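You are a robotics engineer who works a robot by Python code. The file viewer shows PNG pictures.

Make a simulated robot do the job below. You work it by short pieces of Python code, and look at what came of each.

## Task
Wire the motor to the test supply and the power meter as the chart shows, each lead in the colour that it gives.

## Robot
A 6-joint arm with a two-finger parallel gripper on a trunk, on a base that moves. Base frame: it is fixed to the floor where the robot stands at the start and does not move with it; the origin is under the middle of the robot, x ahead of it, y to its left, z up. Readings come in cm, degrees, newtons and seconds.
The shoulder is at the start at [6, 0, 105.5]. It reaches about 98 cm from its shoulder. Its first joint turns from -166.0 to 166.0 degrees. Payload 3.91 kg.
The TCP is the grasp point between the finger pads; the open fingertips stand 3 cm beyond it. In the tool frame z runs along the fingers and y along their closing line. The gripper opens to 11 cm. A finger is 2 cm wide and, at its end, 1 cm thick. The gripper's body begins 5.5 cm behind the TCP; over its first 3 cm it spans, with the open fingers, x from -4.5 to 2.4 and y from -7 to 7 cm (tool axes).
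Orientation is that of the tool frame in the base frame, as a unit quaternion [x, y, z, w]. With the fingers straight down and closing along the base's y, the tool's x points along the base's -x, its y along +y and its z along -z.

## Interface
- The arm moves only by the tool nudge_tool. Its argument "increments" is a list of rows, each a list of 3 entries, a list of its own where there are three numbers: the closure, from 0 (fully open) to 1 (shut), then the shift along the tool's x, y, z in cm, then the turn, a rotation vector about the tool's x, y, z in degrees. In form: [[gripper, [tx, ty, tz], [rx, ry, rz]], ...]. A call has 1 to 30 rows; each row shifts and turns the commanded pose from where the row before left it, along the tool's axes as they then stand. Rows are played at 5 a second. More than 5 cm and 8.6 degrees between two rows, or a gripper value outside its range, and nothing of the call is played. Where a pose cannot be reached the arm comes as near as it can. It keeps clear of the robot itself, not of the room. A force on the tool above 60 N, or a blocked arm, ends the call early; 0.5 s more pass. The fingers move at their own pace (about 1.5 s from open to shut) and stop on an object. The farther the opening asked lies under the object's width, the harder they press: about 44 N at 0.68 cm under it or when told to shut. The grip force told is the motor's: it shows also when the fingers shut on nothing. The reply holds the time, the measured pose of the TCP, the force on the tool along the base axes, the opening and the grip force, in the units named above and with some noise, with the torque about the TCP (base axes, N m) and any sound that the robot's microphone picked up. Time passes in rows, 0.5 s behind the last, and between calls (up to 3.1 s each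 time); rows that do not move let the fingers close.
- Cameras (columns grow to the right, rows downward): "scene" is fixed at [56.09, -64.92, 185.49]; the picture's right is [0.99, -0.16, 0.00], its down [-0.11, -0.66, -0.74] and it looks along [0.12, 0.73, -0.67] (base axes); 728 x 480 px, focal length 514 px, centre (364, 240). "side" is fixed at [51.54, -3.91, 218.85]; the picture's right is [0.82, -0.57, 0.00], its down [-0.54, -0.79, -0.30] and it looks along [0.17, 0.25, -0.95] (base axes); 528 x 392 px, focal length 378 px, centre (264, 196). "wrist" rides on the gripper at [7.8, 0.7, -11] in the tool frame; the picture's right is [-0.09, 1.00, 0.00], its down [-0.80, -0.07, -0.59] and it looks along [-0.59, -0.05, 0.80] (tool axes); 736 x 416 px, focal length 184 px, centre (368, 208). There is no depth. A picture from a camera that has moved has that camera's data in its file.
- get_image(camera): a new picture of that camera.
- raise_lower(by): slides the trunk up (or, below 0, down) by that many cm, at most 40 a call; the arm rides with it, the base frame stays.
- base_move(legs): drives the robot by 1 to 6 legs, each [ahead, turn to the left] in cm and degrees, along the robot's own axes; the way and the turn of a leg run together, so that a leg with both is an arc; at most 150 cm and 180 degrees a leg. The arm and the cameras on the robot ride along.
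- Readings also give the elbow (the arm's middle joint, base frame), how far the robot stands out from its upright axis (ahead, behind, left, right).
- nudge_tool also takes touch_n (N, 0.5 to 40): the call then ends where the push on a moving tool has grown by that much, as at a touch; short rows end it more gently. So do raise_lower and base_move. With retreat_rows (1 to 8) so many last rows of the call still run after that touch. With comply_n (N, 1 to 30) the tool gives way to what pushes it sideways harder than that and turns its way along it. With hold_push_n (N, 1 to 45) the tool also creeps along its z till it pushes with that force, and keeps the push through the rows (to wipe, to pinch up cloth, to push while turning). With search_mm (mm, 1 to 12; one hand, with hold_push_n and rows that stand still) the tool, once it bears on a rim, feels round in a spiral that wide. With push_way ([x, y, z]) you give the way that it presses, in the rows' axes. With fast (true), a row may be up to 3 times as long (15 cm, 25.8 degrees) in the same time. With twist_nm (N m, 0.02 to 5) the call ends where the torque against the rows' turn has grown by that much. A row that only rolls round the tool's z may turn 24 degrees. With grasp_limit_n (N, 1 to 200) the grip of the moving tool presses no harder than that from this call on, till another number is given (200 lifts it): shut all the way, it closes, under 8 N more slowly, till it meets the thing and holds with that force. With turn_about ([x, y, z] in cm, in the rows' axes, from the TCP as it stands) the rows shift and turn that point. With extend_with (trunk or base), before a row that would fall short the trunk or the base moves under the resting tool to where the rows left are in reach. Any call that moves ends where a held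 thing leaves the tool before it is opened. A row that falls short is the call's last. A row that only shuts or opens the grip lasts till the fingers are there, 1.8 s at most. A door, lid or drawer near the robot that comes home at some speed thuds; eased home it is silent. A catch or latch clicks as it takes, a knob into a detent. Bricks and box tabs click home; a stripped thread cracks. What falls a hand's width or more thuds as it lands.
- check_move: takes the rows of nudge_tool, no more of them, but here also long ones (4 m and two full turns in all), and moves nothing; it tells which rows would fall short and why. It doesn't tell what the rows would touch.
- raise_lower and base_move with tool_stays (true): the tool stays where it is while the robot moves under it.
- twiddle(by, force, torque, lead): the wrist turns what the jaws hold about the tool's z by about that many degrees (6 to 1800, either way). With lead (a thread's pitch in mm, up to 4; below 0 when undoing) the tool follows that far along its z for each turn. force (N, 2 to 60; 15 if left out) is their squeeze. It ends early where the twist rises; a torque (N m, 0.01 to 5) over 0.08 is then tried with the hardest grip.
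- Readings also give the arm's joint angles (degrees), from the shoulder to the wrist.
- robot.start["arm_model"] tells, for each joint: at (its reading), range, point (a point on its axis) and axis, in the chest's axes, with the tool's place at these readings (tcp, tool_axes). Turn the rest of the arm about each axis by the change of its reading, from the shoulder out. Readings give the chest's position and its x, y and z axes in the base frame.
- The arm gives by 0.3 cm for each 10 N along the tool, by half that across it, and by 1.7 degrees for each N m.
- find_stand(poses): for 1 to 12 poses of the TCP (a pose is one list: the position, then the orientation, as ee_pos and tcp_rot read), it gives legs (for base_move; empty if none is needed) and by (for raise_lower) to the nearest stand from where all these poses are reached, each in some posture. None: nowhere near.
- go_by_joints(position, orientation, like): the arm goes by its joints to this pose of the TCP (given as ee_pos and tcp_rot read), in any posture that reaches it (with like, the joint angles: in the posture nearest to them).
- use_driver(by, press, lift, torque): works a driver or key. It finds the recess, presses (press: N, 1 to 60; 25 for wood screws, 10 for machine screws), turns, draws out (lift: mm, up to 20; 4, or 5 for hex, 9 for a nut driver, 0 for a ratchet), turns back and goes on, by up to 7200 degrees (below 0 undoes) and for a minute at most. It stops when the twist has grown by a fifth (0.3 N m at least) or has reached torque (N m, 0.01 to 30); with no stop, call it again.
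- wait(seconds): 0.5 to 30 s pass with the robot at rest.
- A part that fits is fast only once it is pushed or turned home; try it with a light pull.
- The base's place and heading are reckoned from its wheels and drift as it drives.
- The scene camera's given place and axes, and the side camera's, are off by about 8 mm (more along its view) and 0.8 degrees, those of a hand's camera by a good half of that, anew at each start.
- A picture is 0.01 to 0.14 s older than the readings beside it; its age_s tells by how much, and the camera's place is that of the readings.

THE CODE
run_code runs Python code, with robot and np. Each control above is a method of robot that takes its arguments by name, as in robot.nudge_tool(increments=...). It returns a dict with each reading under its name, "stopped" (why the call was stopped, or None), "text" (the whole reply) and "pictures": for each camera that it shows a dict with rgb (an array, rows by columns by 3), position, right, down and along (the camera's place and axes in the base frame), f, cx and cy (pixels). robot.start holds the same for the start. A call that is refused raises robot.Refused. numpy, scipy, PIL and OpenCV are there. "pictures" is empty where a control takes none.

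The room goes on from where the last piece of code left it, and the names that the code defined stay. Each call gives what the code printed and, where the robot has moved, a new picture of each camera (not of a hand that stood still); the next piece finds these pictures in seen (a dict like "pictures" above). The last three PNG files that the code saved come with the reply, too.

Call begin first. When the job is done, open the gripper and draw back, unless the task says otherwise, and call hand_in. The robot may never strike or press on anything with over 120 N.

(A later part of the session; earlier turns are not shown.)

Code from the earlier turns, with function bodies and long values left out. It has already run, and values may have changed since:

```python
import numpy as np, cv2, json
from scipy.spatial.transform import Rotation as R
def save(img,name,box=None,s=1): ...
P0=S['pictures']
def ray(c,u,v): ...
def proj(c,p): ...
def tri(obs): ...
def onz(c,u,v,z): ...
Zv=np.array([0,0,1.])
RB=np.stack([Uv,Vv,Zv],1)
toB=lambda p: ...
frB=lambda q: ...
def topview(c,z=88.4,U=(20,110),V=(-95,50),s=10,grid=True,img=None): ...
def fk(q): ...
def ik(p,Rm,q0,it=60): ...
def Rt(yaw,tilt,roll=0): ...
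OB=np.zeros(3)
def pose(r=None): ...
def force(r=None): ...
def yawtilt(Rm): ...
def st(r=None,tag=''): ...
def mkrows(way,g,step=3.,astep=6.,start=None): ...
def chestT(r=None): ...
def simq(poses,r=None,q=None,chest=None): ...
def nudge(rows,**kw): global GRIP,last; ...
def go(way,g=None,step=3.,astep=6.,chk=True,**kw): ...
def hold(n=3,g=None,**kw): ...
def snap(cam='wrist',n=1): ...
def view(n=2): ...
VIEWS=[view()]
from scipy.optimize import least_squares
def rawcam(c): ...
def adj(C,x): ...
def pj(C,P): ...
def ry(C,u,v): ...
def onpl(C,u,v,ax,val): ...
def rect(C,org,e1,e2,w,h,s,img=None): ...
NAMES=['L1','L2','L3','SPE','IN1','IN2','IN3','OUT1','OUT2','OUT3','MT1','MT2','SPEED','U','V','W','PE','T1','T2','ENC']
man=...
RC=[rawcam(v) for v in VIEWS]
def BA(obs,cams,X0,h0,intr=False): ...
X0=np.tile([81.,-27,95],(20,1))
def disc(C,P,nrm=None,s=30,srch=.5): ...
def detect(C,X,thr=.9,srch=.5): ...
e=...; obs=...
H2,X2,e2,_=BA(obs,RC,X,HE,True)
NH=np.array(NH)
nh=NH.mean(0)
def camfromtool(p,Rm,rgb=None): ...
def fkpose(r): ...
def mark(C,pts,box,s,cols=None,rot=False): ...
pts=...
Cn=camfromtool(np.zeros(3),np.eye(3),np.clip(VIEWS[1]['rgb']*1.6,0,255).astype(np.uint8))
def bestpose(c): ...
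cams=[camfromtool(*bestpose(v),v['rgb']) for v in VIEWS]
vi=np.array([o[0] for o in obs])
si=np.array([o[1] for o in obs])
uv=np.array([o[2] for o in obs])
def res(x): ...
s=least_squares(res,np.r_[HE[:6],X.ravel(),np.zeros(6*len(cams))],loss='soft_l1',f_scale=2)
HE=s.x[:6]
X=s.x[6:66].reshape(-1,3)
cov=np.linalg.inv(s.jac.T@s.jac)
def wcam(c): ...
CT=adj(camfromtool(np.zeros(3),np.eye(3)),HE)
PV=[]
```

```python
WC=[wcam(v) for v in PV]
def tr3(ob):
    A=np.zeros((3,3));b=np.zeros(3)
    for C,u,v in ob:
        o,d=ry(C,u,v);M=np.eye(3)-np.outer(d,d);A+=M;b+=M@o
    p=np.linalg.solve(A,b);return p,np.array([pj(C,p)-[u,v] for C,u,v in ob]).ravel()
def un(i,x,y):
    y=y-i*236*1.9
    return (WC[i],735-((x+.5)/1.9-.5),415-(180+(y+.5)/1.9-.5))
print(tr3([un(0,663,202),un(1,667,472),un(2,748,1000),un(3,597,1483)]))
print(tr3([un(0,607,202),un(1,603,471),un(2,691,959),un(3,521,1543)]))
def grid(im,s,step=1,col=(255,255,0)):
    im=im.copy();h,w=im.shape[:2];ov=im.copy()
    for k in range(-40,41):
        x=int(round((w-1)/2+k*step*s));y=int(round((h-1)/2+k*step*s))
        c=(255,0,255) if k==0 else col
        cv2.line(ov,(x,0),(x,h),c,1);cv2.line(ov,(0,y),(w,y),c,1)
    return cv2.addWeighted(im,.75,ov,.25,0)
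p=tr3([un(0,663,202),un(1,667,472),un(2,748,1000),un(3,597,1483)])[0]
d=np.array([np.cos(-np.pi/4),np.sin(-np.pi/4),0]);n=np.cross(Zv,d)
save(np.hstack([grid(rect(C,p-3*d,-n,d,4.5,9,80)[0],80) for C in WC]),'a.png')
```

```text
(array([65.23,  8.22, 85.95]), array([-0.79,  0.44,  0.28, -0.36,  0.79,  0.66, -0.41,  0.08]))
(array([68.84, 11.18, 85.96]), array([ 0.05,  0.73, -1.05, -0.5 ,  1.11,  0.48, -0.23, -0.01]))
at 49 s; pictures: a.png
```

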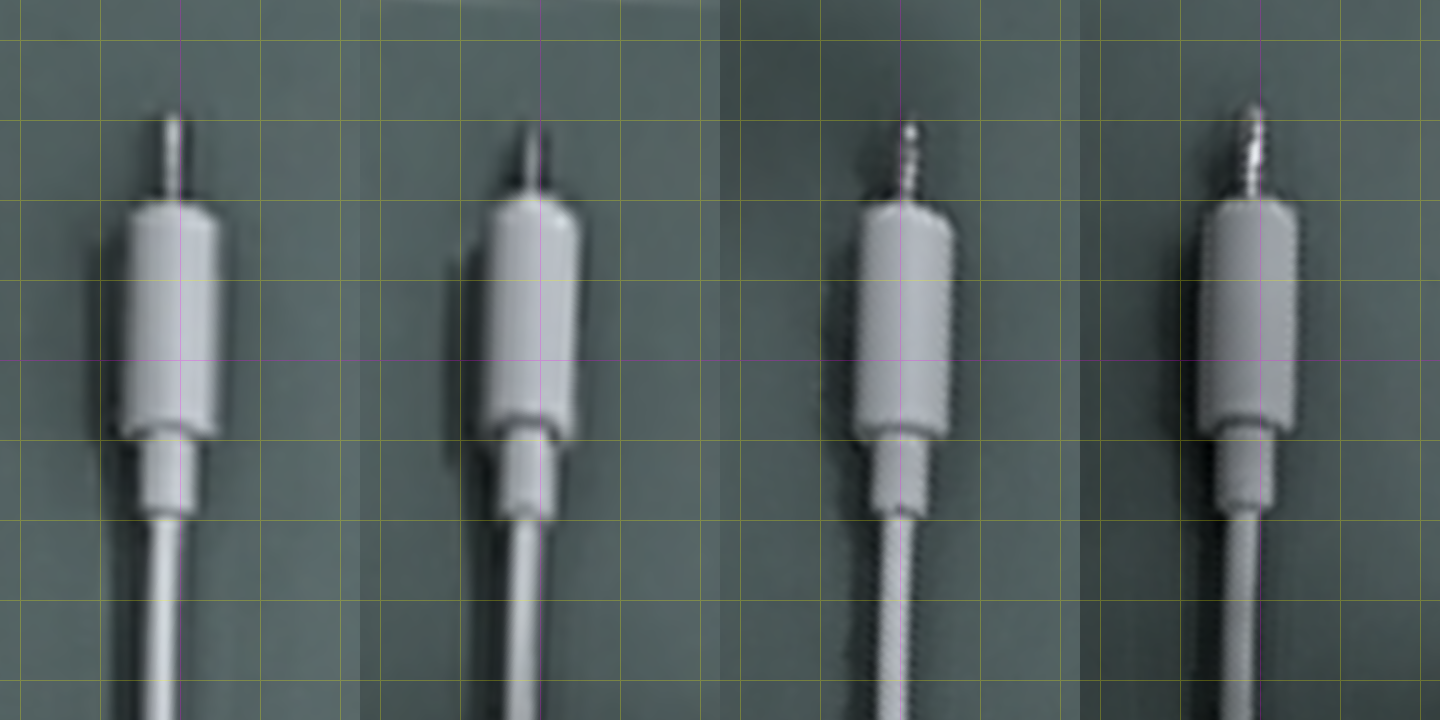

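```python
FC={k:rawcam(P0[k]) for k in ('scene','side')}
ZP=85.92
sc_s={'L1':(132,1717),'L2':(214,1717),'L3':(297,1718),'SPE':(298,1819),'IN1':(449,1719),'IN2':(526,1719),'IN3':(603,1719),'OUT1':(722,1719),'OUT2':(799,1719),'OUT3':(877,1719),'MT1':(703,1819),'MT2':(784,1819),'SPEED':(875,1820),'U':(1048,1711),'V':(1129,1711),'W':(1211,1711),'PE':(1293,1711),'T1':(1048,1802),'T2':(1129,1802),'ENC':(1293,1802)}
kn=[('scene',X[NAMES.index(n)],pj(FC['scene'],[78.3,-27-(x-699.5)/20,95-(y-1600-159.5)/20])) for n,(x,y) in sc_s.items()]
sd={'L1':(513,277),'L2':(551,291),'L3':(589,305),'SPE':(593,323),'IN1':(662,329),'IN2':(698,342),'IN3':(736,355),'OUT1':(794,375),'OUT2':(832,388),'OUT3':(871,401),'MT1':(782,387),'MT2':(823,401),'SPEED':(868,416),'U':(957,430),'V':(999,444),'W':(1042,458),'PE':(1085,472),'T1':(950,443),'T2':(993,457),'ENC':(1079,485)}
kn+=[('side',X[NAMES.index(n)],np.array(c_[1:])) for n,(x,y) in sd.items() for c_ in [(0,60+(x+.5)/3.5-.5,90+(y+.5)/3.5-.5)]]
w4=np.array([65.23,8.22,ZP])-2.7*d;w3=np.array([68.84,11.18,ZP])-2.7*np.array([np.cos(np.radians(-49)),np.sin(np.radians(-49)),0])
for P,k in ((w4,'w4'),(w3,'w3')):
    for _ in range(3):kn+=[('scene',P,np.array(pts_[1:])) for pts_ in [{'w4':(0,130+462.5/3.5-.5,150+330.5/3.5-.5),'w3':(0,130+476.5/3.5-.5,150+290.5/3.5-.5)}[k]]]+[('side',P,np.array({'w4':(60+394.5/3.5-.5,90+428.5/3.5-.5),'w3':(60+382.5/3.5-.5,90+386.5/3.5-.5)}[k]))]
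cor=[((1005,993),(992,772)),((1070,950),(1015,728)),((1115,648),(957,503)),((1095,696),(960,545)),((680,828),(760,753)),((750,805),(797,723)),((526,757),(640,750)),((580,792),(687,762)),((398,572),(476,653)),((425,617),(514,680)),((315,457),(360,590)),((379,447),(402,562))]
def res(x):
    Cs={'scene':adj(FC['scene'],x[:6]),'side':adj(FC['side'],x[6:])};o=[]
    for k,P,uv_ in kn:o+=list((pj(Cs[k],P)-uv_)/(.3 if k=='scene' else .6))
    for a,b_ in cor:
        P=onpl(Cs['scene'],130+(a[0]+.5)/3.5-.5,150+(a[1]+.5)/3.5-.5,2,ZP);o+=list((pj(Cs['side'],P)-[60+(b_[0]+.5)/3.5-.5,90+(b_[1]+.5)/3.5-.5])/.6)
    return np.r_[o,x/np.tile([.8,.8,2,.8,.8,.8],2)]
s=least_squares(res,np.zeros(12),loss='soft_l1');print(s.x,np.std(s.fun))
FX={'scene':adj(FC['scene'],s.x[:6]),'side':adj(FC['side'],s.x[6:])}
def fcam(k,n=2):
    C=dict(FX[k]);C['rgb']=snap(k,n)['rgb'];return C
def top(C,U=(30,105),V=(-92,42),s=11,z=None,st_=None,gain=1.):
    im,_=rect(C,[(U[0]+U[1])/2,(V[0]+V[1])/2,ZP if z is None else z],[0,-1,0],[1,0,0],V[1]-V[0],U[1]-U[0],s)
    im=np.clip(im*gain,0,255).astype(np.uint8)
    st_=st_ or(10 if s<18 else 5 if s<35 else 1);ov=im.copy();tx=[]
    for u in range(int(np.ceil(U[0]/st_))*st_,int(np.floor(U[1]))+1,st_):
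        y=int(round((U[1]-u)*s-.5));cv2.line(ov,(0,y),(im.shape[1],y),(255,255,255),1);tx.append((str(u),(2,y-2)))
    for v in range(int(np.ceil(V[0]/st_))*st_,int(np.floor(V[1]))+1,st_):
        x=int(round((V[1]-v)*s-.5));cv2.line(ov,(x,0),(x,im.shape[0]),(255,255,255),1);tx.append((str(v),(x+2,12)))
    im=cv2.addWeighted(im,.85,ov,.15,0)
    for t,xy in tx:cv2.putText(im,t,xy,0,.45,(255,140,0),1)
    return im
go([([62,12,100],Rt(-35,20)),([78,19,97],Rt(-35,20))]);st()
v=view(3);C=wcam(v)
save(top(FX['side']),'a.png');save(top(C,(78,96),(2,22),50,gain=1.5),'b.png')
```

```text
[ 1.75 -0.87 -0.66 -0.77 -0.33  0.58  1.4  -0.46 -0.27  0.22 -0.41  0.1 ] 0.7337441178623667
 p [77.78 19.   97.21] ytr [-35.44  20.28  -0.1 ] F [-0.28 -0.04  0.3 ] gap 10.99 0.1 q [-58  58   0  50 -19  63  64]
at 53 s; pictures: scene, wrist, side, a.png, b.png
```

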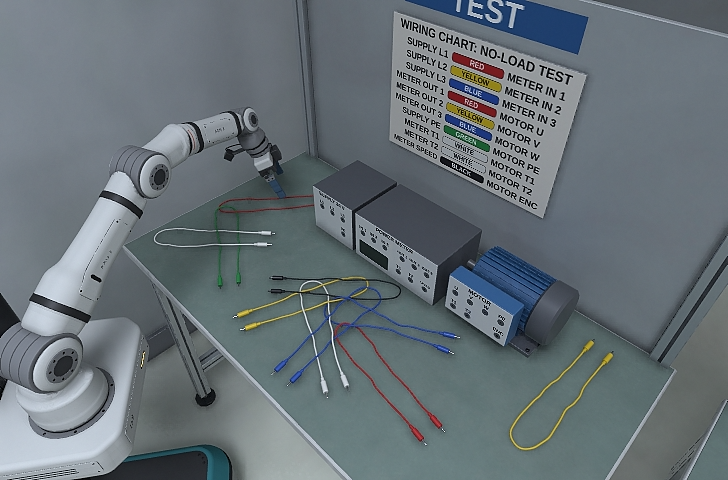

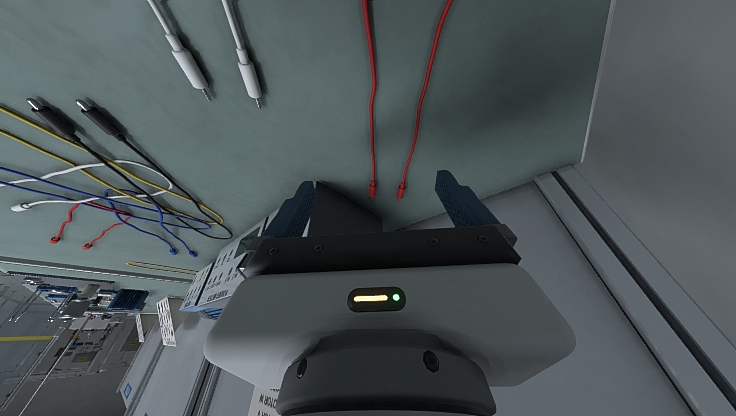

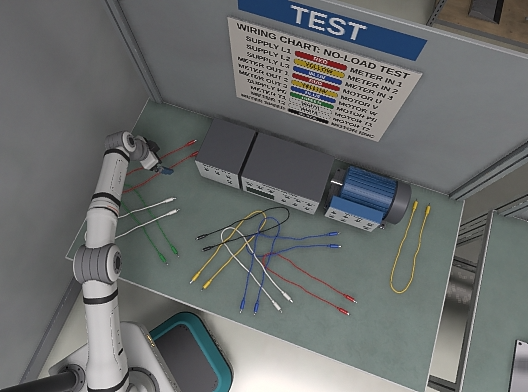

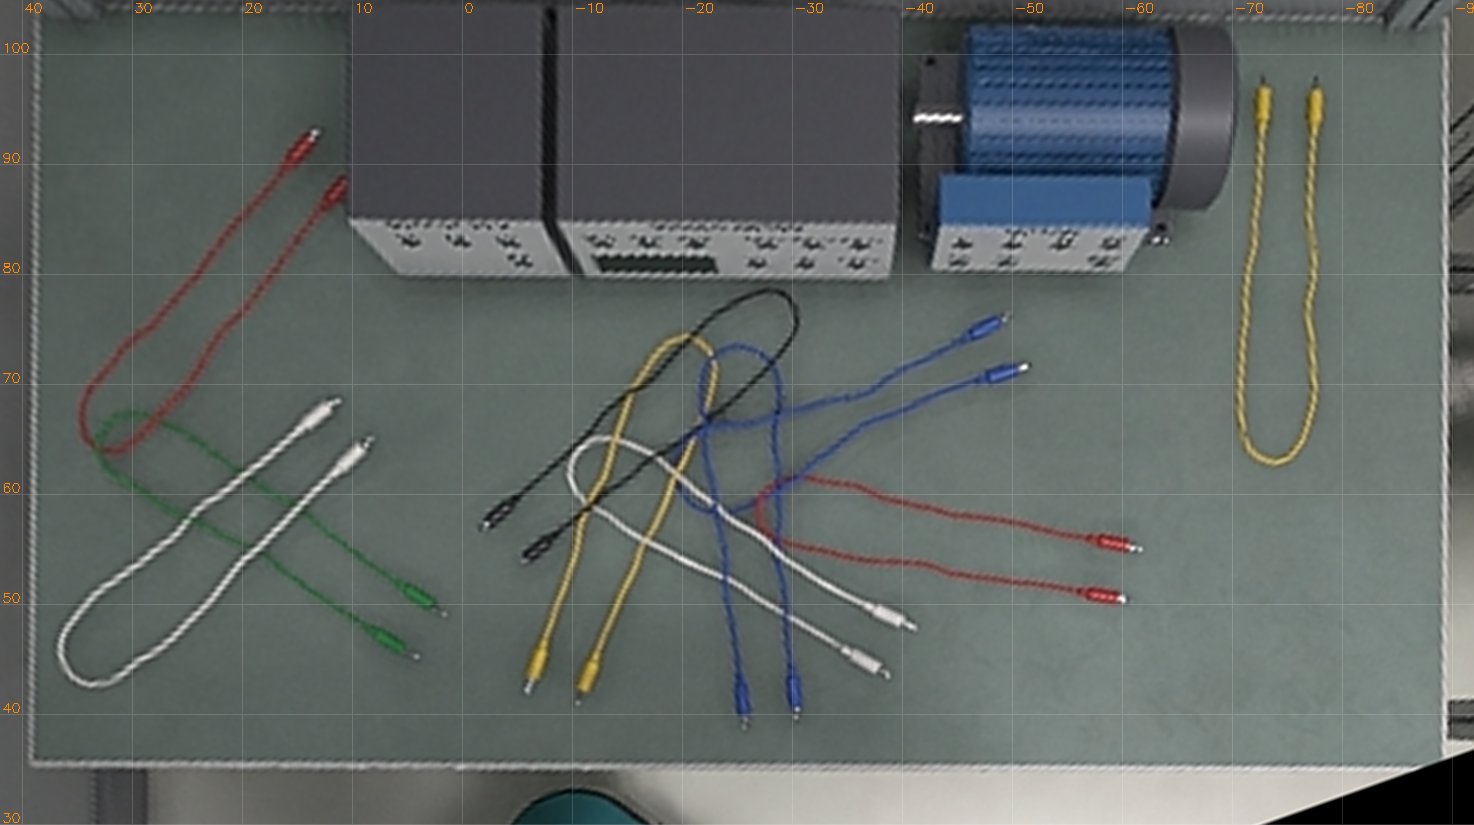

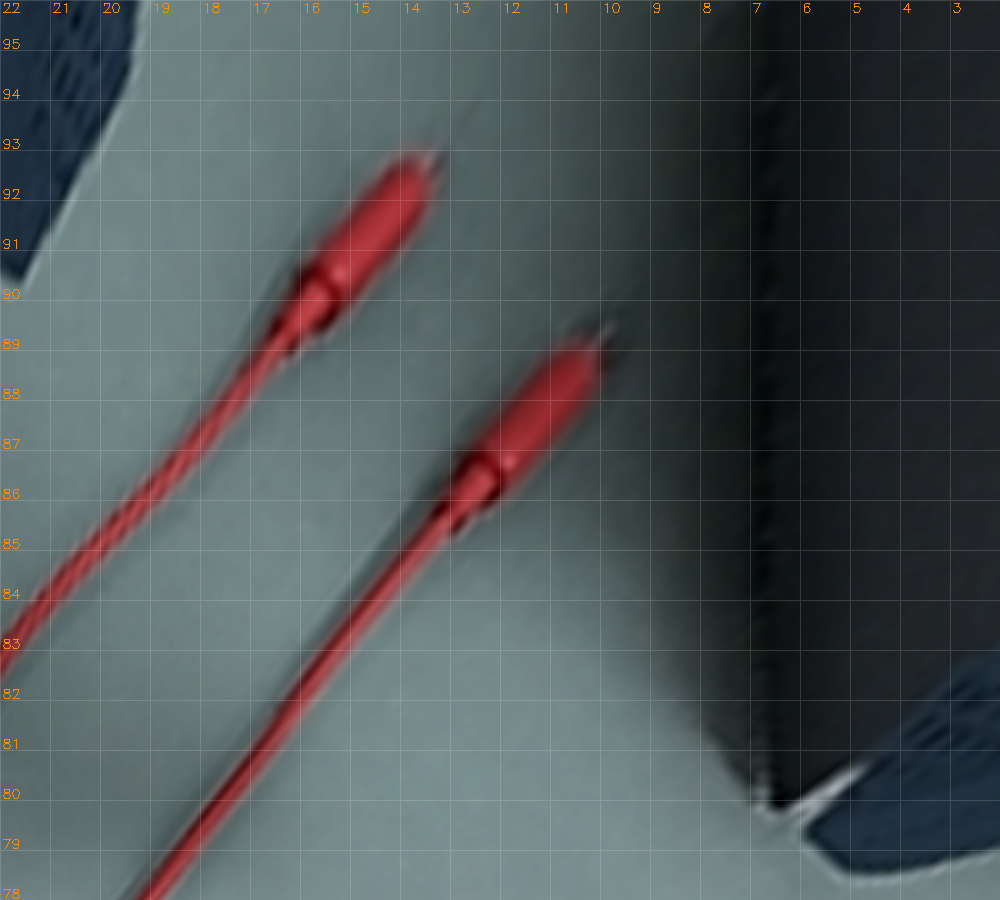

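```python
def gg(gap):return 1-gap/11.
def dvec(yaw):return np.array([np.cos(np.radians(yaw)),np.sin(np.radians(yaw)),0.])
KT=np.array([1.,0,3])
def fine(p,Rm,n=1,g=None,**kw):
    for i in range(n):
        hold(1,g)
        go([(p,Rm)],g,**kw)
    return hold(1,g)
Rm=Rt(-38,22)
go([(np.array([76,14,88.5])-Rm@KT,Rm)],gg(2.6));hold(3);st()
p,_=pose();print('corner',p+pose()[1]@KT)
r=go([(p-[0,0,4],Rm)],step=.25,touch_n=3);st();print(r['text']);p,R1=pose();print('corner',p+R1@KT)
for i in range(3):
    r=hold(3);p,R1=pose();print('corner',p+R1@KT,force())
    go([(p+[0,0,.06],None)])
v=view(2);C=wcam(v);save(np.rot90(v['rgb'],2).copy(),'a.png',(268,160,468,320),6)
save(snap('scene',3)['rgb'],'b.png',(220,130,340,250),8)
```

```text
p [76.25 14.08 92.04] ytr [-37.91  21.79  -0.22] F [-0.06 -0.08  0.3 ] gap 2.57 0.1 q [-55  55   0  64 -24  51  70]  
corner [76.39 13.96 88.88]
 p [76.31 13.98 88.18] ytr [-37.89  21.9   -0.1 ] F [ 0.41 -0.79  0.9 ] gap 2.57 0.1 q [-55  58   0  65 -25  48  72] STOP:stopped in row 16: the force on the tool changed by as much as was asked; the commanded pose now lies on the row's line, as far along as the tool got 
t: 58.6
ee_pos: [53.52, 56.17, 88.18]
tcp_rot: [0.016, 0.982, -0.004, 0.19]
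contact_force: [0.8, -0.4, 0.9]
moment: [0.03, -0.03, 0.03]
finger_gap: 2.57
gripper_force: 0.1
joint angles: [-54.8, 57.6, 0.0, 64.7, -24.9, 48.1, 71.9]
elbow: [26.67, 29.27, 123.78]
joints allow a turn about the tool's z of: [100.0, -240.0]
trunk travel left (down, up): [-48.0, 13.0]
robot x, y, heading: [0.17, 0.11, -0.2]
stands out: [55.6, 26.0, 62.1, 26.3]
chest position: [0.05, 0.09, 105.48]
chest axes: [[1.0, 0.0, -0.0001], [0.0, 1.0, 0.0], [0.0001, 0.0, 1.0]]
stopped in row 16: the force on the tool changed by as much as was asked; the commanded pose now lies on the row's line, as far along as the tool got
corner [76.46 13.86 85.02]
corner [76.46 13.86 85.02] [ 0.69 -0.75  0.6 ]
corner [76.5  13.91 85.13] [0.14 0.02 0.5 ]
corner [76.48 13.86 85.1 ] [-0.31  0.6   0.4 ]
at 63 s; pictures: scene, wrist, side, a.png, b.png
```

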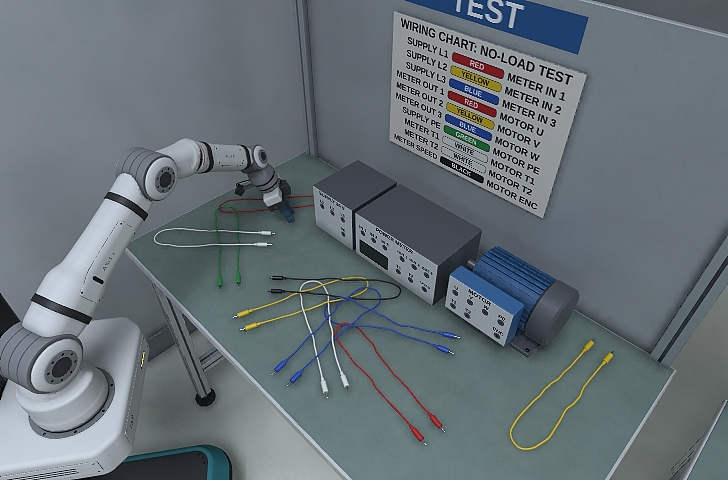

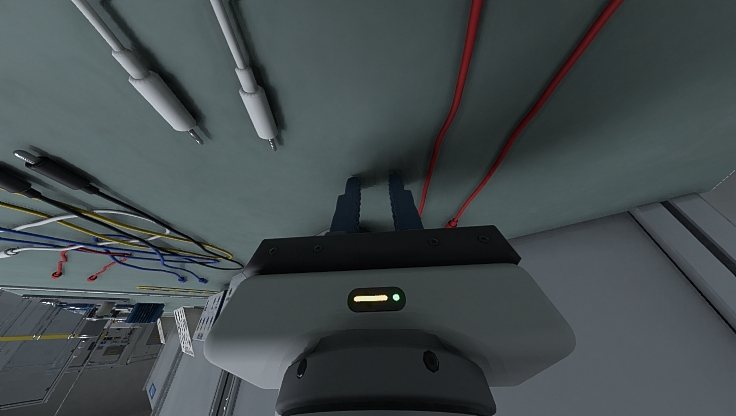

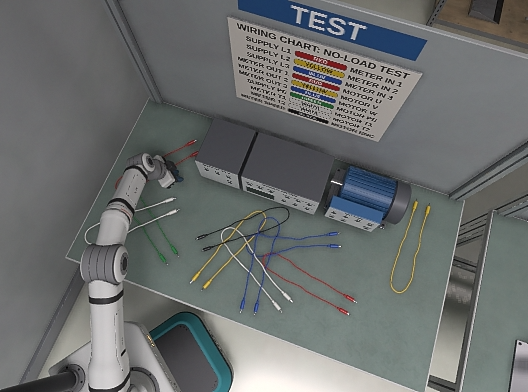

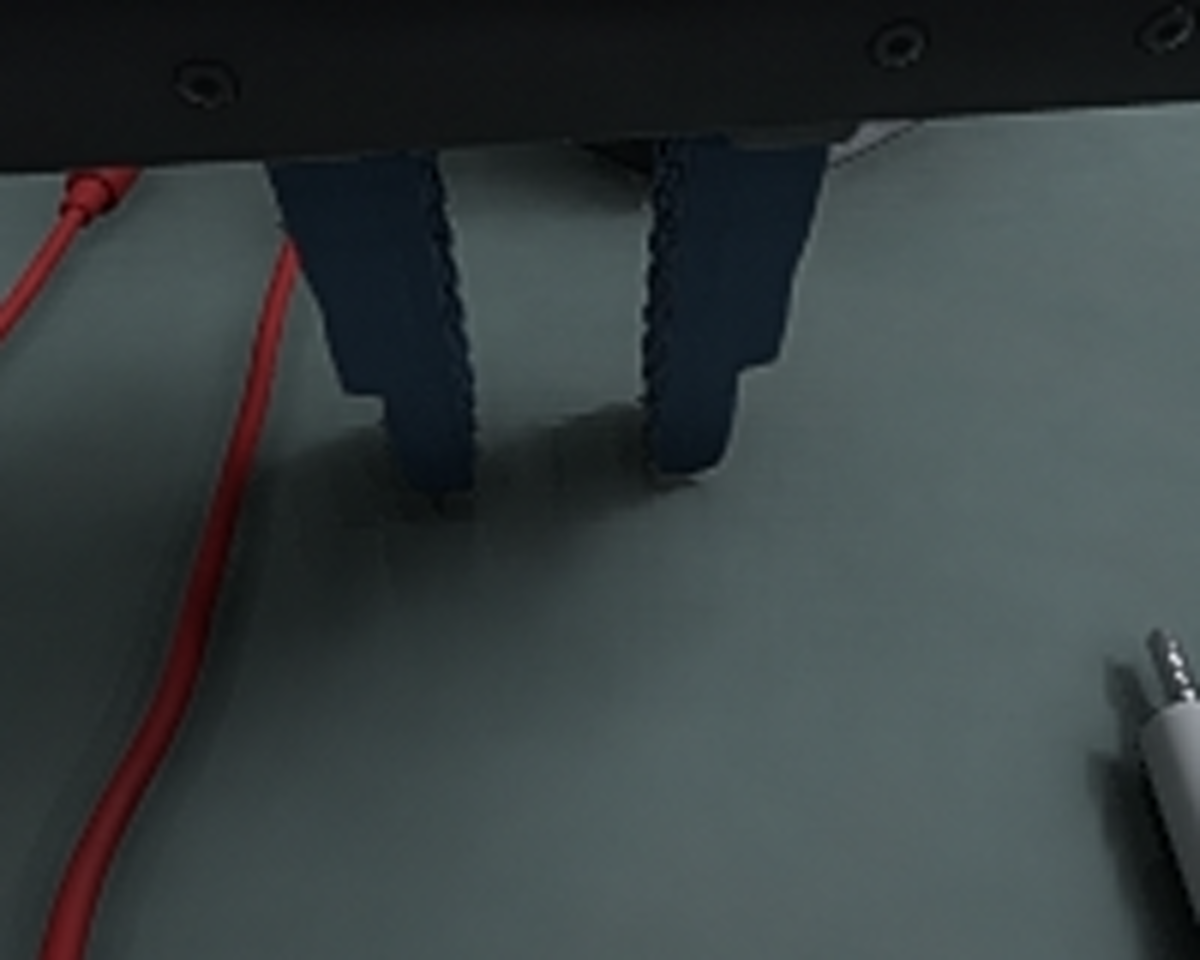

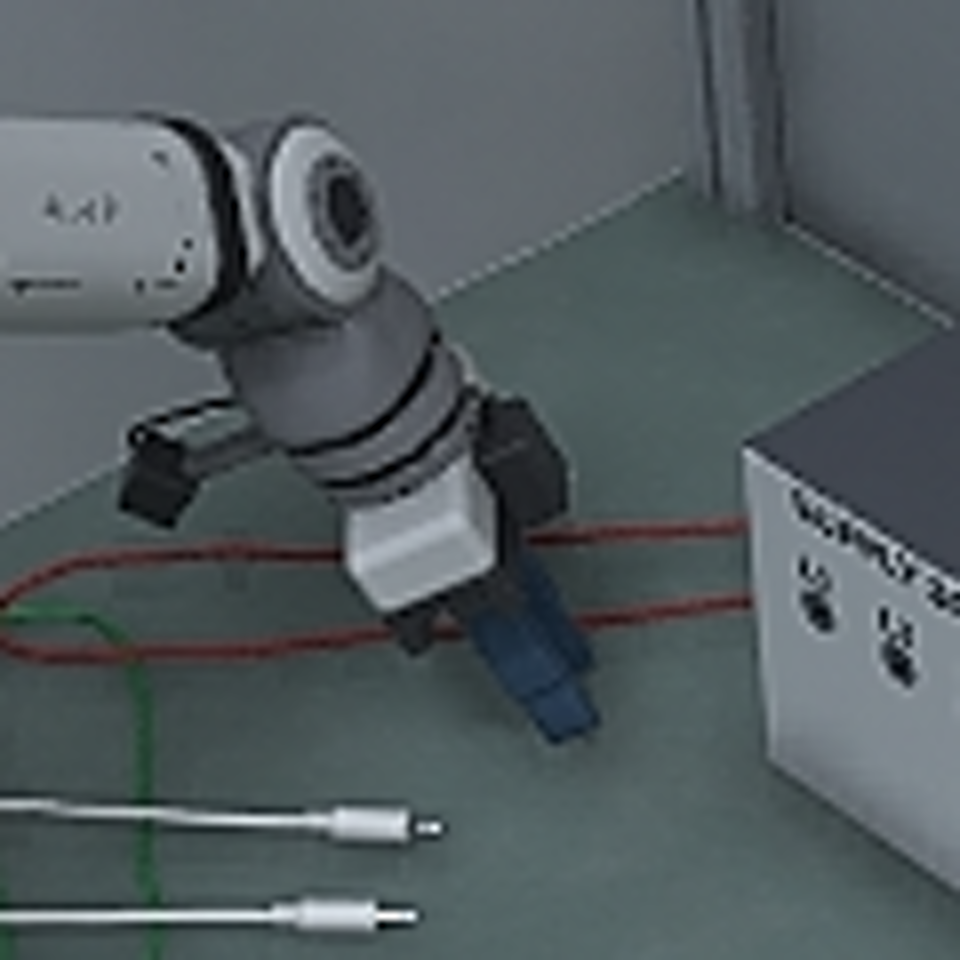

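```python
from scipy.optimize import minimize
ZT=85.02
PL=dict(body=2.6,r=.575,pin=1.4,pr=.175,sl=1.0,sr=.35)
def circ(c,a,r,n=20):
    e1=np.cross(a,[0,0,1.]) if abs(a[2])<.9 else np.cross(a,[0,1.,0]);e1/=np.linalg.norm(e1);e2=np.cross(a,e1)
    t=np.linspace(0,2*np.pi,n,endpoint=False)[:,None];return c+r*(np.cos(t)*e1+np.sin(t)*e2)
def hulls(C,F,a,pl=None,cable=.6):
    pl=pl or PL;segs=[(0,-pl['body'],pl['r']),(-pl['body'],-pl['body']-pl['sl'],pl['sr']),(-pl['body']-pl['sl'],-pl['body']-pl['sl']-cable,.2),(pl['pin'],0,pl['pr'])]
    return [cv2.convexHull(pj(C,np.vstack([circ(F+a*s0,a,r),circ(F+a*s1,a,r)])).astype(np.float32))[:,0] for s0,s1,r in segs]
def sdf(h,G):
    e=np.roll(h,-1,0)-h;L=np.linalg.norm(e,axis=1);k=L>1e-4;n=np.stack([e[k,1],-e[k,0]],1)/L[k,None]
    if ((h.mean(0)-h[k])*n).sum()>0:n=-n
    return (G@n.T-(h[k]*n).sum(1)).max(1)
def colp(rgb,col,ref=None):
    f=rgb.astype(np.float32);r,g,b=f[...,0],f[...,1],f[...,2];s=r+g+b+15
    if col=='red':return np.clip(((r-(g+b)/2)/s+.03)/.33,0,1)
    if col=='green':return np.clip(((g-(r+b)/2)/s-.05)/.2,0,1)
    if col=='blue':return np.clip(((b-(r+g)/2)/s-.03)/.27,0,1)
    if col=='yellow':return np.clip((((r+g)/2-b)/s-.0)/.27,0,1)
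    m=np.median(f.mean(2))
    if col=='white':return np.clip((r/np.median(r)-1.1)/.55,0,1)
    if col=='black':return np.clip((.035-(g-r)/s)/.045,0,1)*np.clip((1.0-f.mean(2)/m)/.25,0,1)
def fitplug(Cs,F,yaw,col,pl=None,wide=True):
    pl=pl or PL;Cs=Cs if isinstance(Cs,list) else [Cs];x=np.array([F[0],F[1],yaw],float);z=ZP+pl['r']-.575
    for rnd,(mar,blur) in enumerate([(14,2.5),(6,.8),(4,.35)] if wide else [(6,.8),(4,.35)]):
        D=[]
        for C in Cs:
            hs=hulls(C,np.r_[x[:2],z],dvec(x[2]),pl);al=np.vstack(hs);lo=np.maximum(np.floor(al.min(0)-20).astype(int),0);hi=np.minimum(np.ceil(al.max(0)+20).astype(int),C['rgb'].shape[1::-1])
            pr=colp(C['rgb'][lo[1]:hi[1],lo[0]:hi[0]],col)
            if blur>1:pr=cv2.GaussianBlur(pr,(0,0),blur*1.2)
            G=np.stack(np.meshgrid(np.arange(lo[0],hi[0]),np.arange(lo[1],hi[1])),-1).reshape(-1,2).astype(float)
            k=np.minimum(sdf(hs[0],G),sdf(hs[1],G))<mar
            if col=='white' and rnd>0:k&=~((sdf(hs[3],G)<1)&(sdf(hs[0],G)>0))
            D.append((C,G[k],pr.ravel()[k]))
        def res(x):
            o=[]
            for C,G,pr in D:
                hs=hulls(C,np.r_[x[:2],z],dvec(x[2]),pl);sd=np.min([sdf(h,G) for h in hs[:3]],0);o.append(1/(1+np.exp(np.clip(sd/blur,-30,30)))-pr)
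            return np.concatenate(o)
        s=least_squares(lambda y:res(x+(y-1)*[1,1,20]),np.ones(3),diff_step=.01,max_nfev=40);x=x+(s.x-1)*[1,1,20]
    return np.r_[x[:2],z],x[2],np.sqrt(np.mean(s.fun**2))
def overlay(C,F,a,pl=None,s=10,half=(34,34),pts=(),gain=1.4,cen=None):
    c0=np.round(pj(C,F-a*1. if cen is None else cen)).astype(int);box=np.r_[c0-half,c0+half];box=np.maximum(box,0)
    im=np.clip(C['rgb'][box[1]:box[3],box[0]:box[2]]*gain,0,255).astype(np.uint8);im=cv2.resize(im,None,fx=s,fy=s,interpolation=cv2.INTER_CUBIC)
    if F is not None:
        for h in hulls(C,F,a,pl):cv2.polylines(im,[np.round(((h-box[:2]+.5)*s-.5)*16).astype(np.int32)],True,(0,255,255),1,cv2.LINE_AA,4)
    for P in pts:
        q=np.round((pj(C,P)-box[:2]+.5)*s-.5).astype(int);cv2.drawMarker(im,(int(q[0]),int(q[1])),(255,0,255),cv2.MARKER_CROSS,9,1)
    out=np.zeros((2*half[1]*s,2*half[0]*s,3),np.uint8);out[:im.shape[0],:im.shape[1]]=im
    return np.rot90(out,2).copy()
TH=22.;BK=2.35
def gpose(F,yaw,h=0.,th=None,bk=None):
    Rm=Rt(yaw,TH if th is None else th);K=np.r_[F[:2],ZT+h]-dvec(yaw)*(BK if bk is None else bk);return K-Rm@KT,Rm
F=np.array([92.1,13.95,ZP]);yaw=-39
p,_=pose();go([(p+[0,0,6],None)],gg(3.2))
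go([gpose(F+[-2.5,2,0],yaw,6.5)]);st()
v=view(2);C=wcam(v);F,yaw,e=fitplug(C,F,yaw,'red');print(F,yaw,e)
save(overlay(C,F,dvec(yaw)),'a.png')
print(simq([gpose(F,yaw,0)]))
```

```text
Traceback (most recent call last):
  File "code14", line 57, in <module>
    go([gpose(F+[-2.5,2,0],yaw,6.5)]);st()
    ~~^^^^^^^^^^^^^^^^^^^^^^^^^^^^^^^
  File "code4", line 70, in go
    if bad: raise RuntimeError('unreachable rows %s q=%s'%(bad,qs[bad[0]]))
            ^^^^^^^^^^^^^^^^^^^^^^^^^^^^^^^^^^^^^^^^^^^^^^^^^^^^^^^^^^^^^^^
RuntimeError: unreachable rows [3, 4] q=[-54.68  78.04   0.    12.56 -18.62  77.25  59.51]
at 63 s; pictures: scene, wrist, side
```

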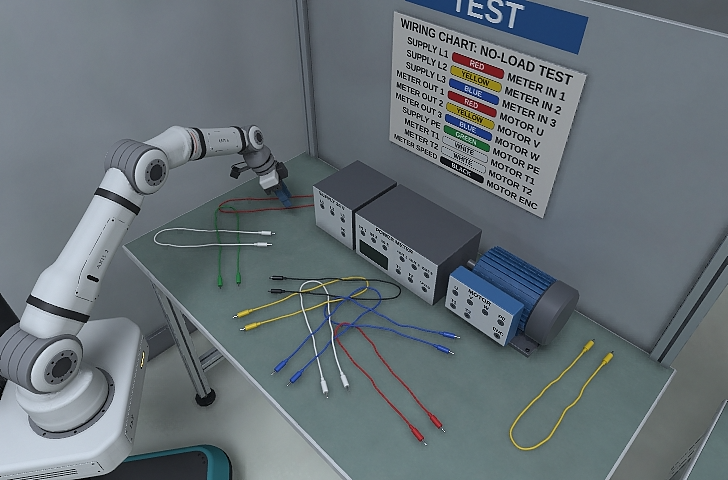

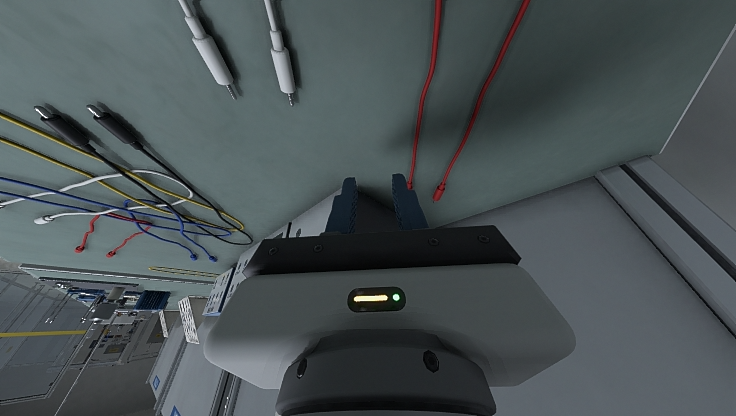

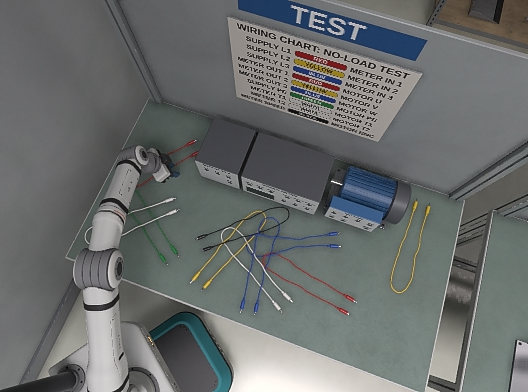

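```python
Cs=fcam('side');Cc=fcam('scene')
for uv_ in [(128,322),(147,330),(172,385),(100,322)]:
    P=onpl(Cs,*uv_,2,89.0);print('chest',P,RB@P)
for uv_ in [(128,320),(143,335),(128,450),(115,470)]:
    P=onpl(Cc,*uv_,2,89.0);print('chest',P,RB@P)
for z in (15,25):
  for uv_ in [(190,313),(203,320),(231,372)]:
    P=onpl(Cs,*uv_,2,z);print('base',z,P,RB@P)
save(Cs['rgb'],'a.png',(0,240,330,392),4)
save(PV[3]['rgb'],'b.png',(0,40,300,416),3)
```

```text
chest [23.63  7.58 89.  ] [14.67 20.02 89.  ]
chest [23.48  0.65 89.  ] [18.61 14.33 89.  ]
chest [ 11.36 -13.59  89.  ] [17.18 -4.31 89.  ]
chest [20.55 16.25 89.  ] [ 7.07 25.22 89.  ]
chest [23.02  8.8  89.  ] [13.45 20.65 89.  ]
chest [23.38  2.09 89.  ] [17.68 15.43 89.  ]
chest [  7.86 -21.3   89.  ] [ 18.88 -12.61  89.  ]
chest [  4.3  -23.18  89.  ] [ 17.1  -16.22  89.  ]
base 15 [28.98  3.25 15.  ] [21.54 19.66 15.  ]
base 15 [28.05 -4.4  15.  ] [25.28 12.93 15.  ]
base 15 [ 10.11 -26.75  15.  ] [ 23.9 -15.7  15. ]
base 25 [29.53  1.39 25.  ] [23.07 18.48 25.  ]
base 25 [28.65 -5.88 25.  ] [26.63 12.08 25.  ]
base 25 [ 11.58 -27.13  25.  ] [ 25.32 -15.14  25.  ]
at 63 s; pictures: a.png, b.png
```

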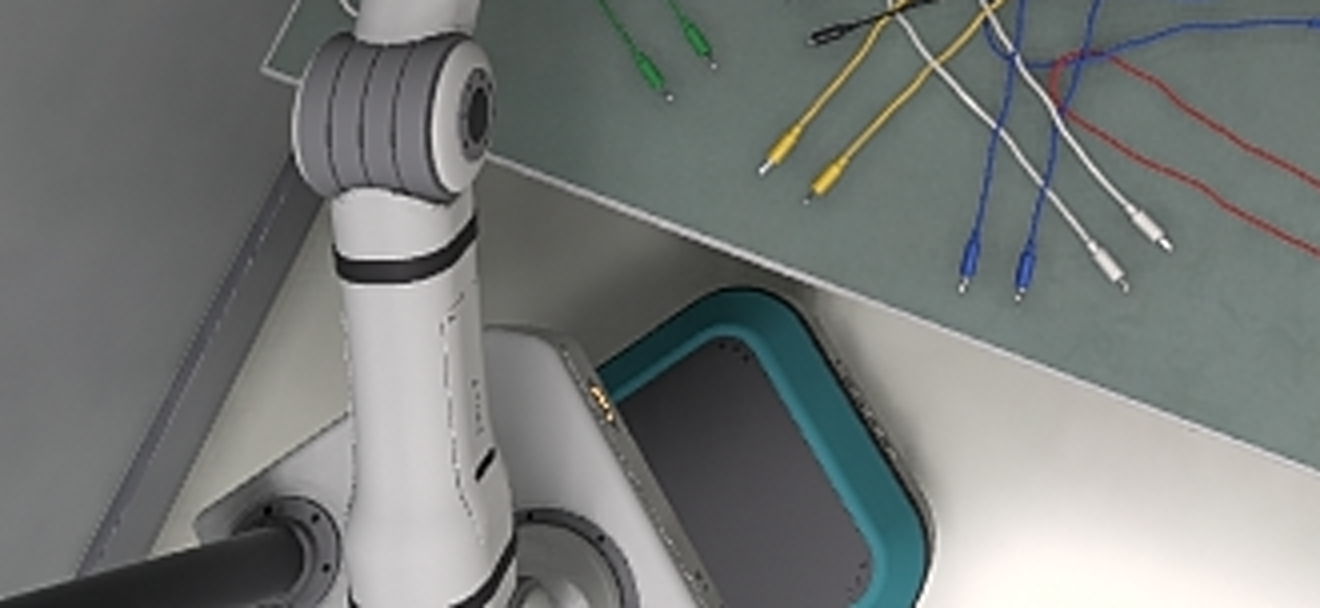

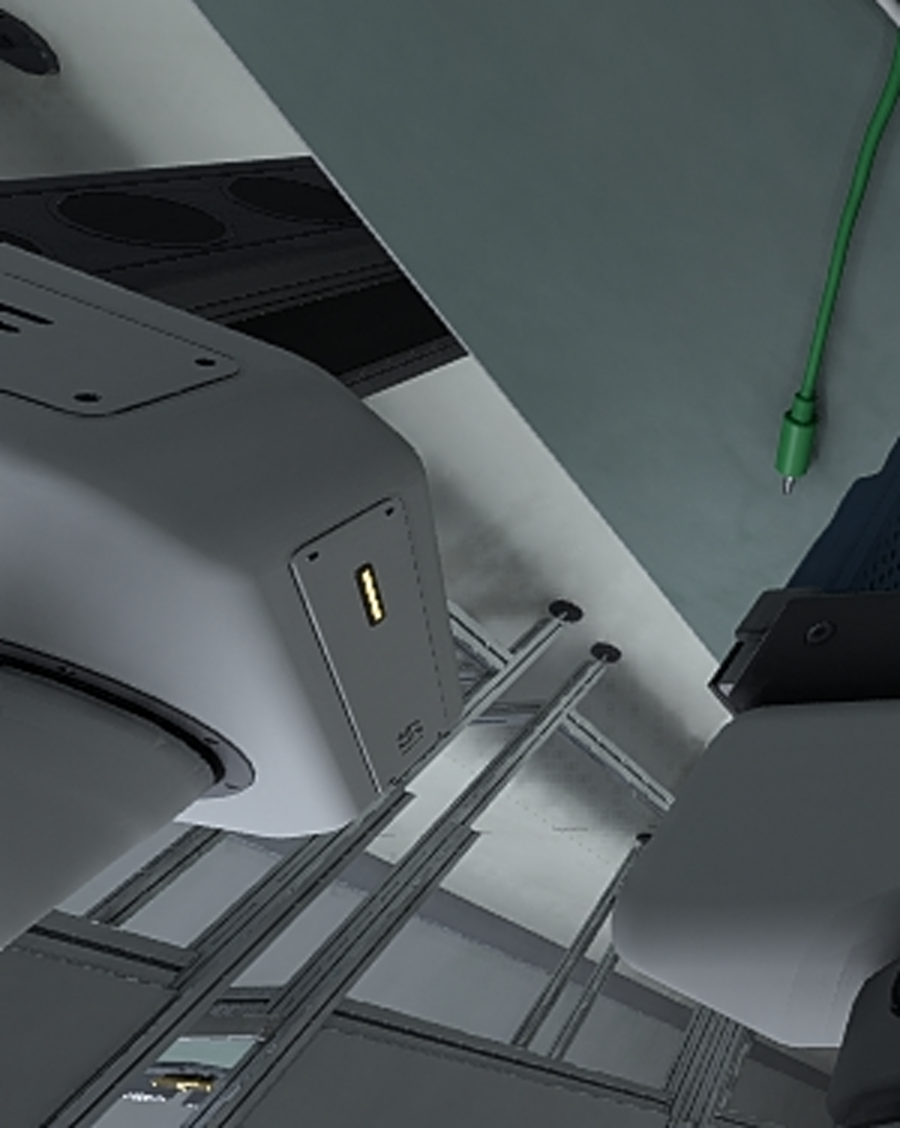

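```python
p,_=pose();go([(p+[-4,0,14],None),([42,-8,116],Rt(-10,5))]);st()
last=robot.base_move(legs=[[0,-40],[12.4,0],[0,76]]);print(last['text'])
```

```text
p [ 42.29  -8.35 115.65] ytr [-10.2    5.31   0.08] F [-0.46 -0.29  0.4 ] gap 3.17 0.1 q [-29  -5   0 116   0  64   3]  
t: 74.5
ee_pos: [29.96, 30.0, 115.64]
tcp_rot: [-0.522, 0.852, 0.024, 0.039]
contact_force: [-0.5, 0.7, -0.3]
moment: [-0.01, 0.01, 0.0]
finger_gap: 3.17
gripper_force: 0.0
joint angles: [-29.0, -5.3, 0.0, 116.1, -0.3, 63.9, 3.0]
elbow: [14.33, -4.69, 145.75]
trunk travel left (down, up): [-48.0, 13.0]
robot x, y, heading: [9.39, -8.29, 36.6]
stands out: [43.4, 26.0, 26.3, 26.3]
chest position: [9.47, -8.04, 105.43]
chest axes: [[0.8001, 0.5999, 0.0001], [-0.5999, 0.8001, -0.0002], [-0.0002, 0.0001, 1.0]]
at 74 s; pictures: scene, wrist, side
```

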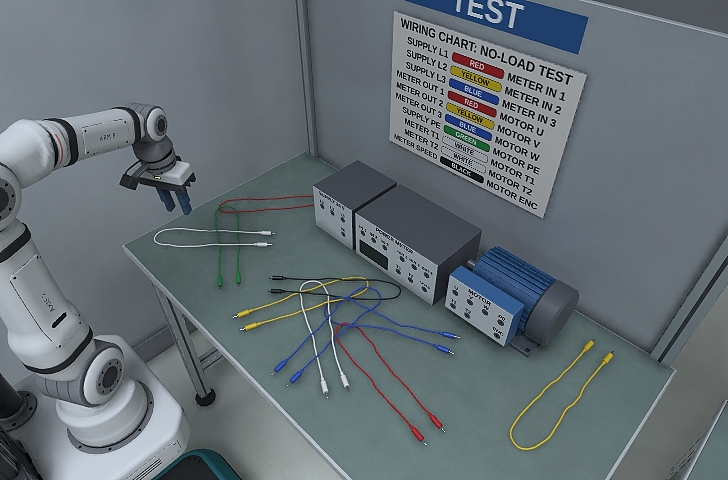

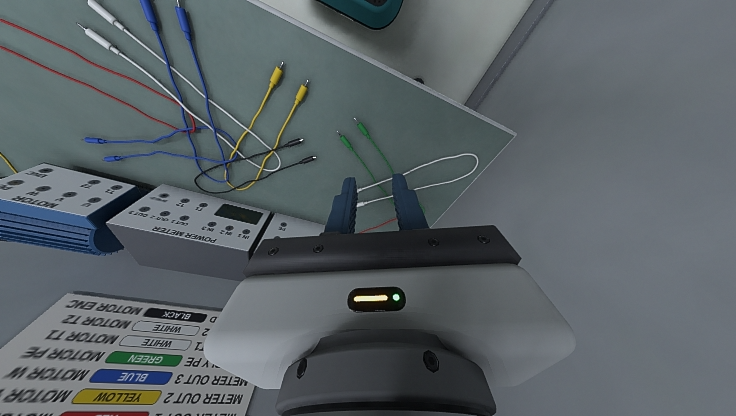

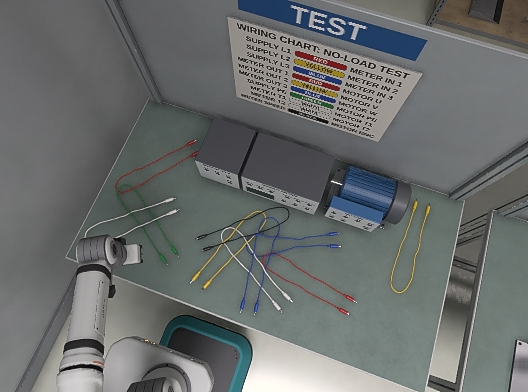

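```python
last=robot.base_move(legs=[[6.5,0]]);print(last['stopped'],toB(last['chest position']))
def pnp(C,ob,sp=1.,sr=1.,sig=.07):
    ks=[o[0] for o in ob];uv=np.array([o[1] for o in ob])
    s=least_squares(lambda x:np.r_[(pj(adj(C,x),X[ks])-uv).ravel()/sig,x[:3]/sp,x[3:]/sr],np.zeros(6),loss='soft_l1',f_scale=2)
    return adj(C,s.x),np.std(s.fun[:-6])*sig
def register(vs,srch=1.4):
    global RB,OB
    for sr in (srch,.5):
        Cs=[wcam(v) for v in vs];ob=[detect(C,X,srch=sr,thr=.88) for C in Cs]
        def res(x):
            Q=R.from_euler('z',x[3],degrees=True).as_matrix();c=np.array([80,-27,92.])
            return np.concatenate([(pj(C,(X[[o[0] for o in o_]]-c)@Q.T+c+x[:3])-np.array([o[1] for o in o_])).ravel() for C,o_ in zip(Cs,ob) if o_])
        s=least_squares(res,np.zeros(4),loss='soft_l1',f_scale=.3);x=s.x
        Q=R.from_euler('z',x[3],degrees=True).as_matrix();c=np.array([80,-27,92.])
        OB=OB+RB@(c+x[:3]-Q@c);RB=RB@Q
        print([len(o) for o in ob],x,np.std(s.fun))
RV=[]
for p,Rm in [([68,-4,101],Rt(0,25)),([70,-25,100],Rt(0,25)),([70,-50,100],Rt(0,25))]:
    go([(p,Rm)],0.);RV.append(view(2));st()
register(RV)
```

```text
None [  9.24 -11.97 105.59]
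 p [ 67.95  -4.06 100.87] ytr [-0.38 24.83 -0.1 ] F [0.63 0.53 0.5 ] gap 11.0 0.0 q [ -9  17   0 117 -12  22  20]  
 p [ 70.34 -24.84 100.35] ytr [ 0.16 25.02 -0.03] F [-0.11 -0.66  0.  ] gap 11.0 0.0 q [ 17  22   0 111  17  24 -30]  
 p [ 69.78 -50.15  99.79] ytr [ 0.29 25.14 -0.09] F [-0.41 -0.57  0.1 ] gap 11.0 0.1 q [ 41  36   0  87  25  40 -57]  
[18, 17, 16] [-0.21  0.57  0.05  0.31] 0.2843577417490929
[18, 17, 16] [-0. -0. -0.  0.] 0.2848002011234105
at 85 s; pictures: scene, wrist, side
```

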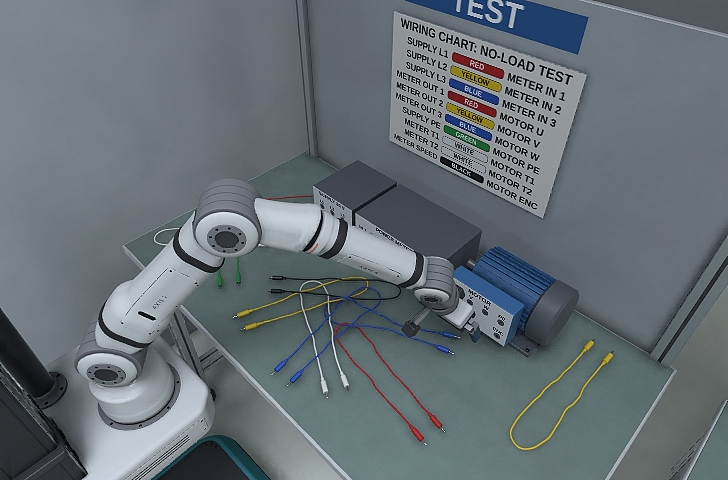

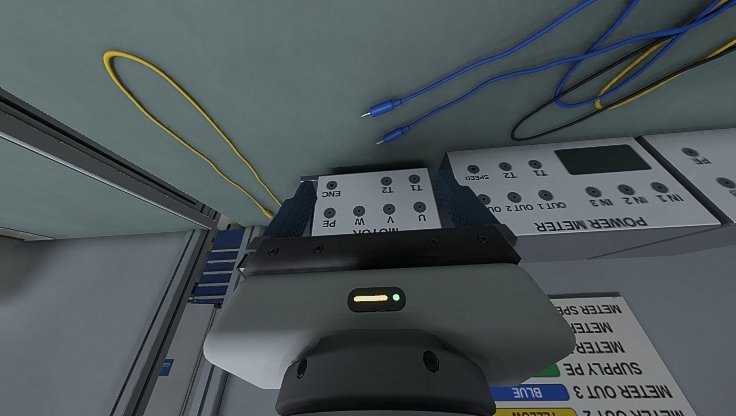

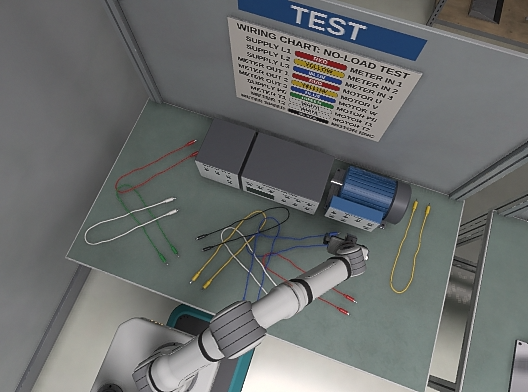

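```python
def look(F,yaw,col,pl=None,h=6.,back=2.5,gap=4.5,pre=None):
    F=np.array([F[0],F[1],ZP])
    go((pre or [])+[gpose(F-dvec(yaw)*back,yaw,h)],gg(gap));hold(2)
    v=view(2);C=wcam(v);F,yaw,e=fitplug(C,F,yaw,col,pl);print('plug',F,round(yaw,1),round(e,3))
    return F,yaw,C
C=wcam(RV[2]);F,yaw,e=fitplug(C,[71.2,-50.2],-72,'blue');print(F,yaw,e);im0=overlay(C,F,dvec(yaw))
F,yaw,C=look(F,yaw,'blue',pre=[([66,-48,100],Rt(-30,22))]);st()
save(np.hstack([im0,overlay(C,F,dvec(yaw))]),'a.png')
```

```text
[ 71.37 -50.48  85.92] -73.41803653105751 0.1131182113916115
plug [ 71.64 -50.01  85.92] -74.2 0.098
 p [ 70.04 -45.68  94.25] ytr [-73.2   21.92   0.26] F [ 0.2 -0.4  1.1] gap 4.47 0.1 q [ 28  39   0  92 -26  37  66]
at 89 s; pictures: scene, wrist, side, a.png
```

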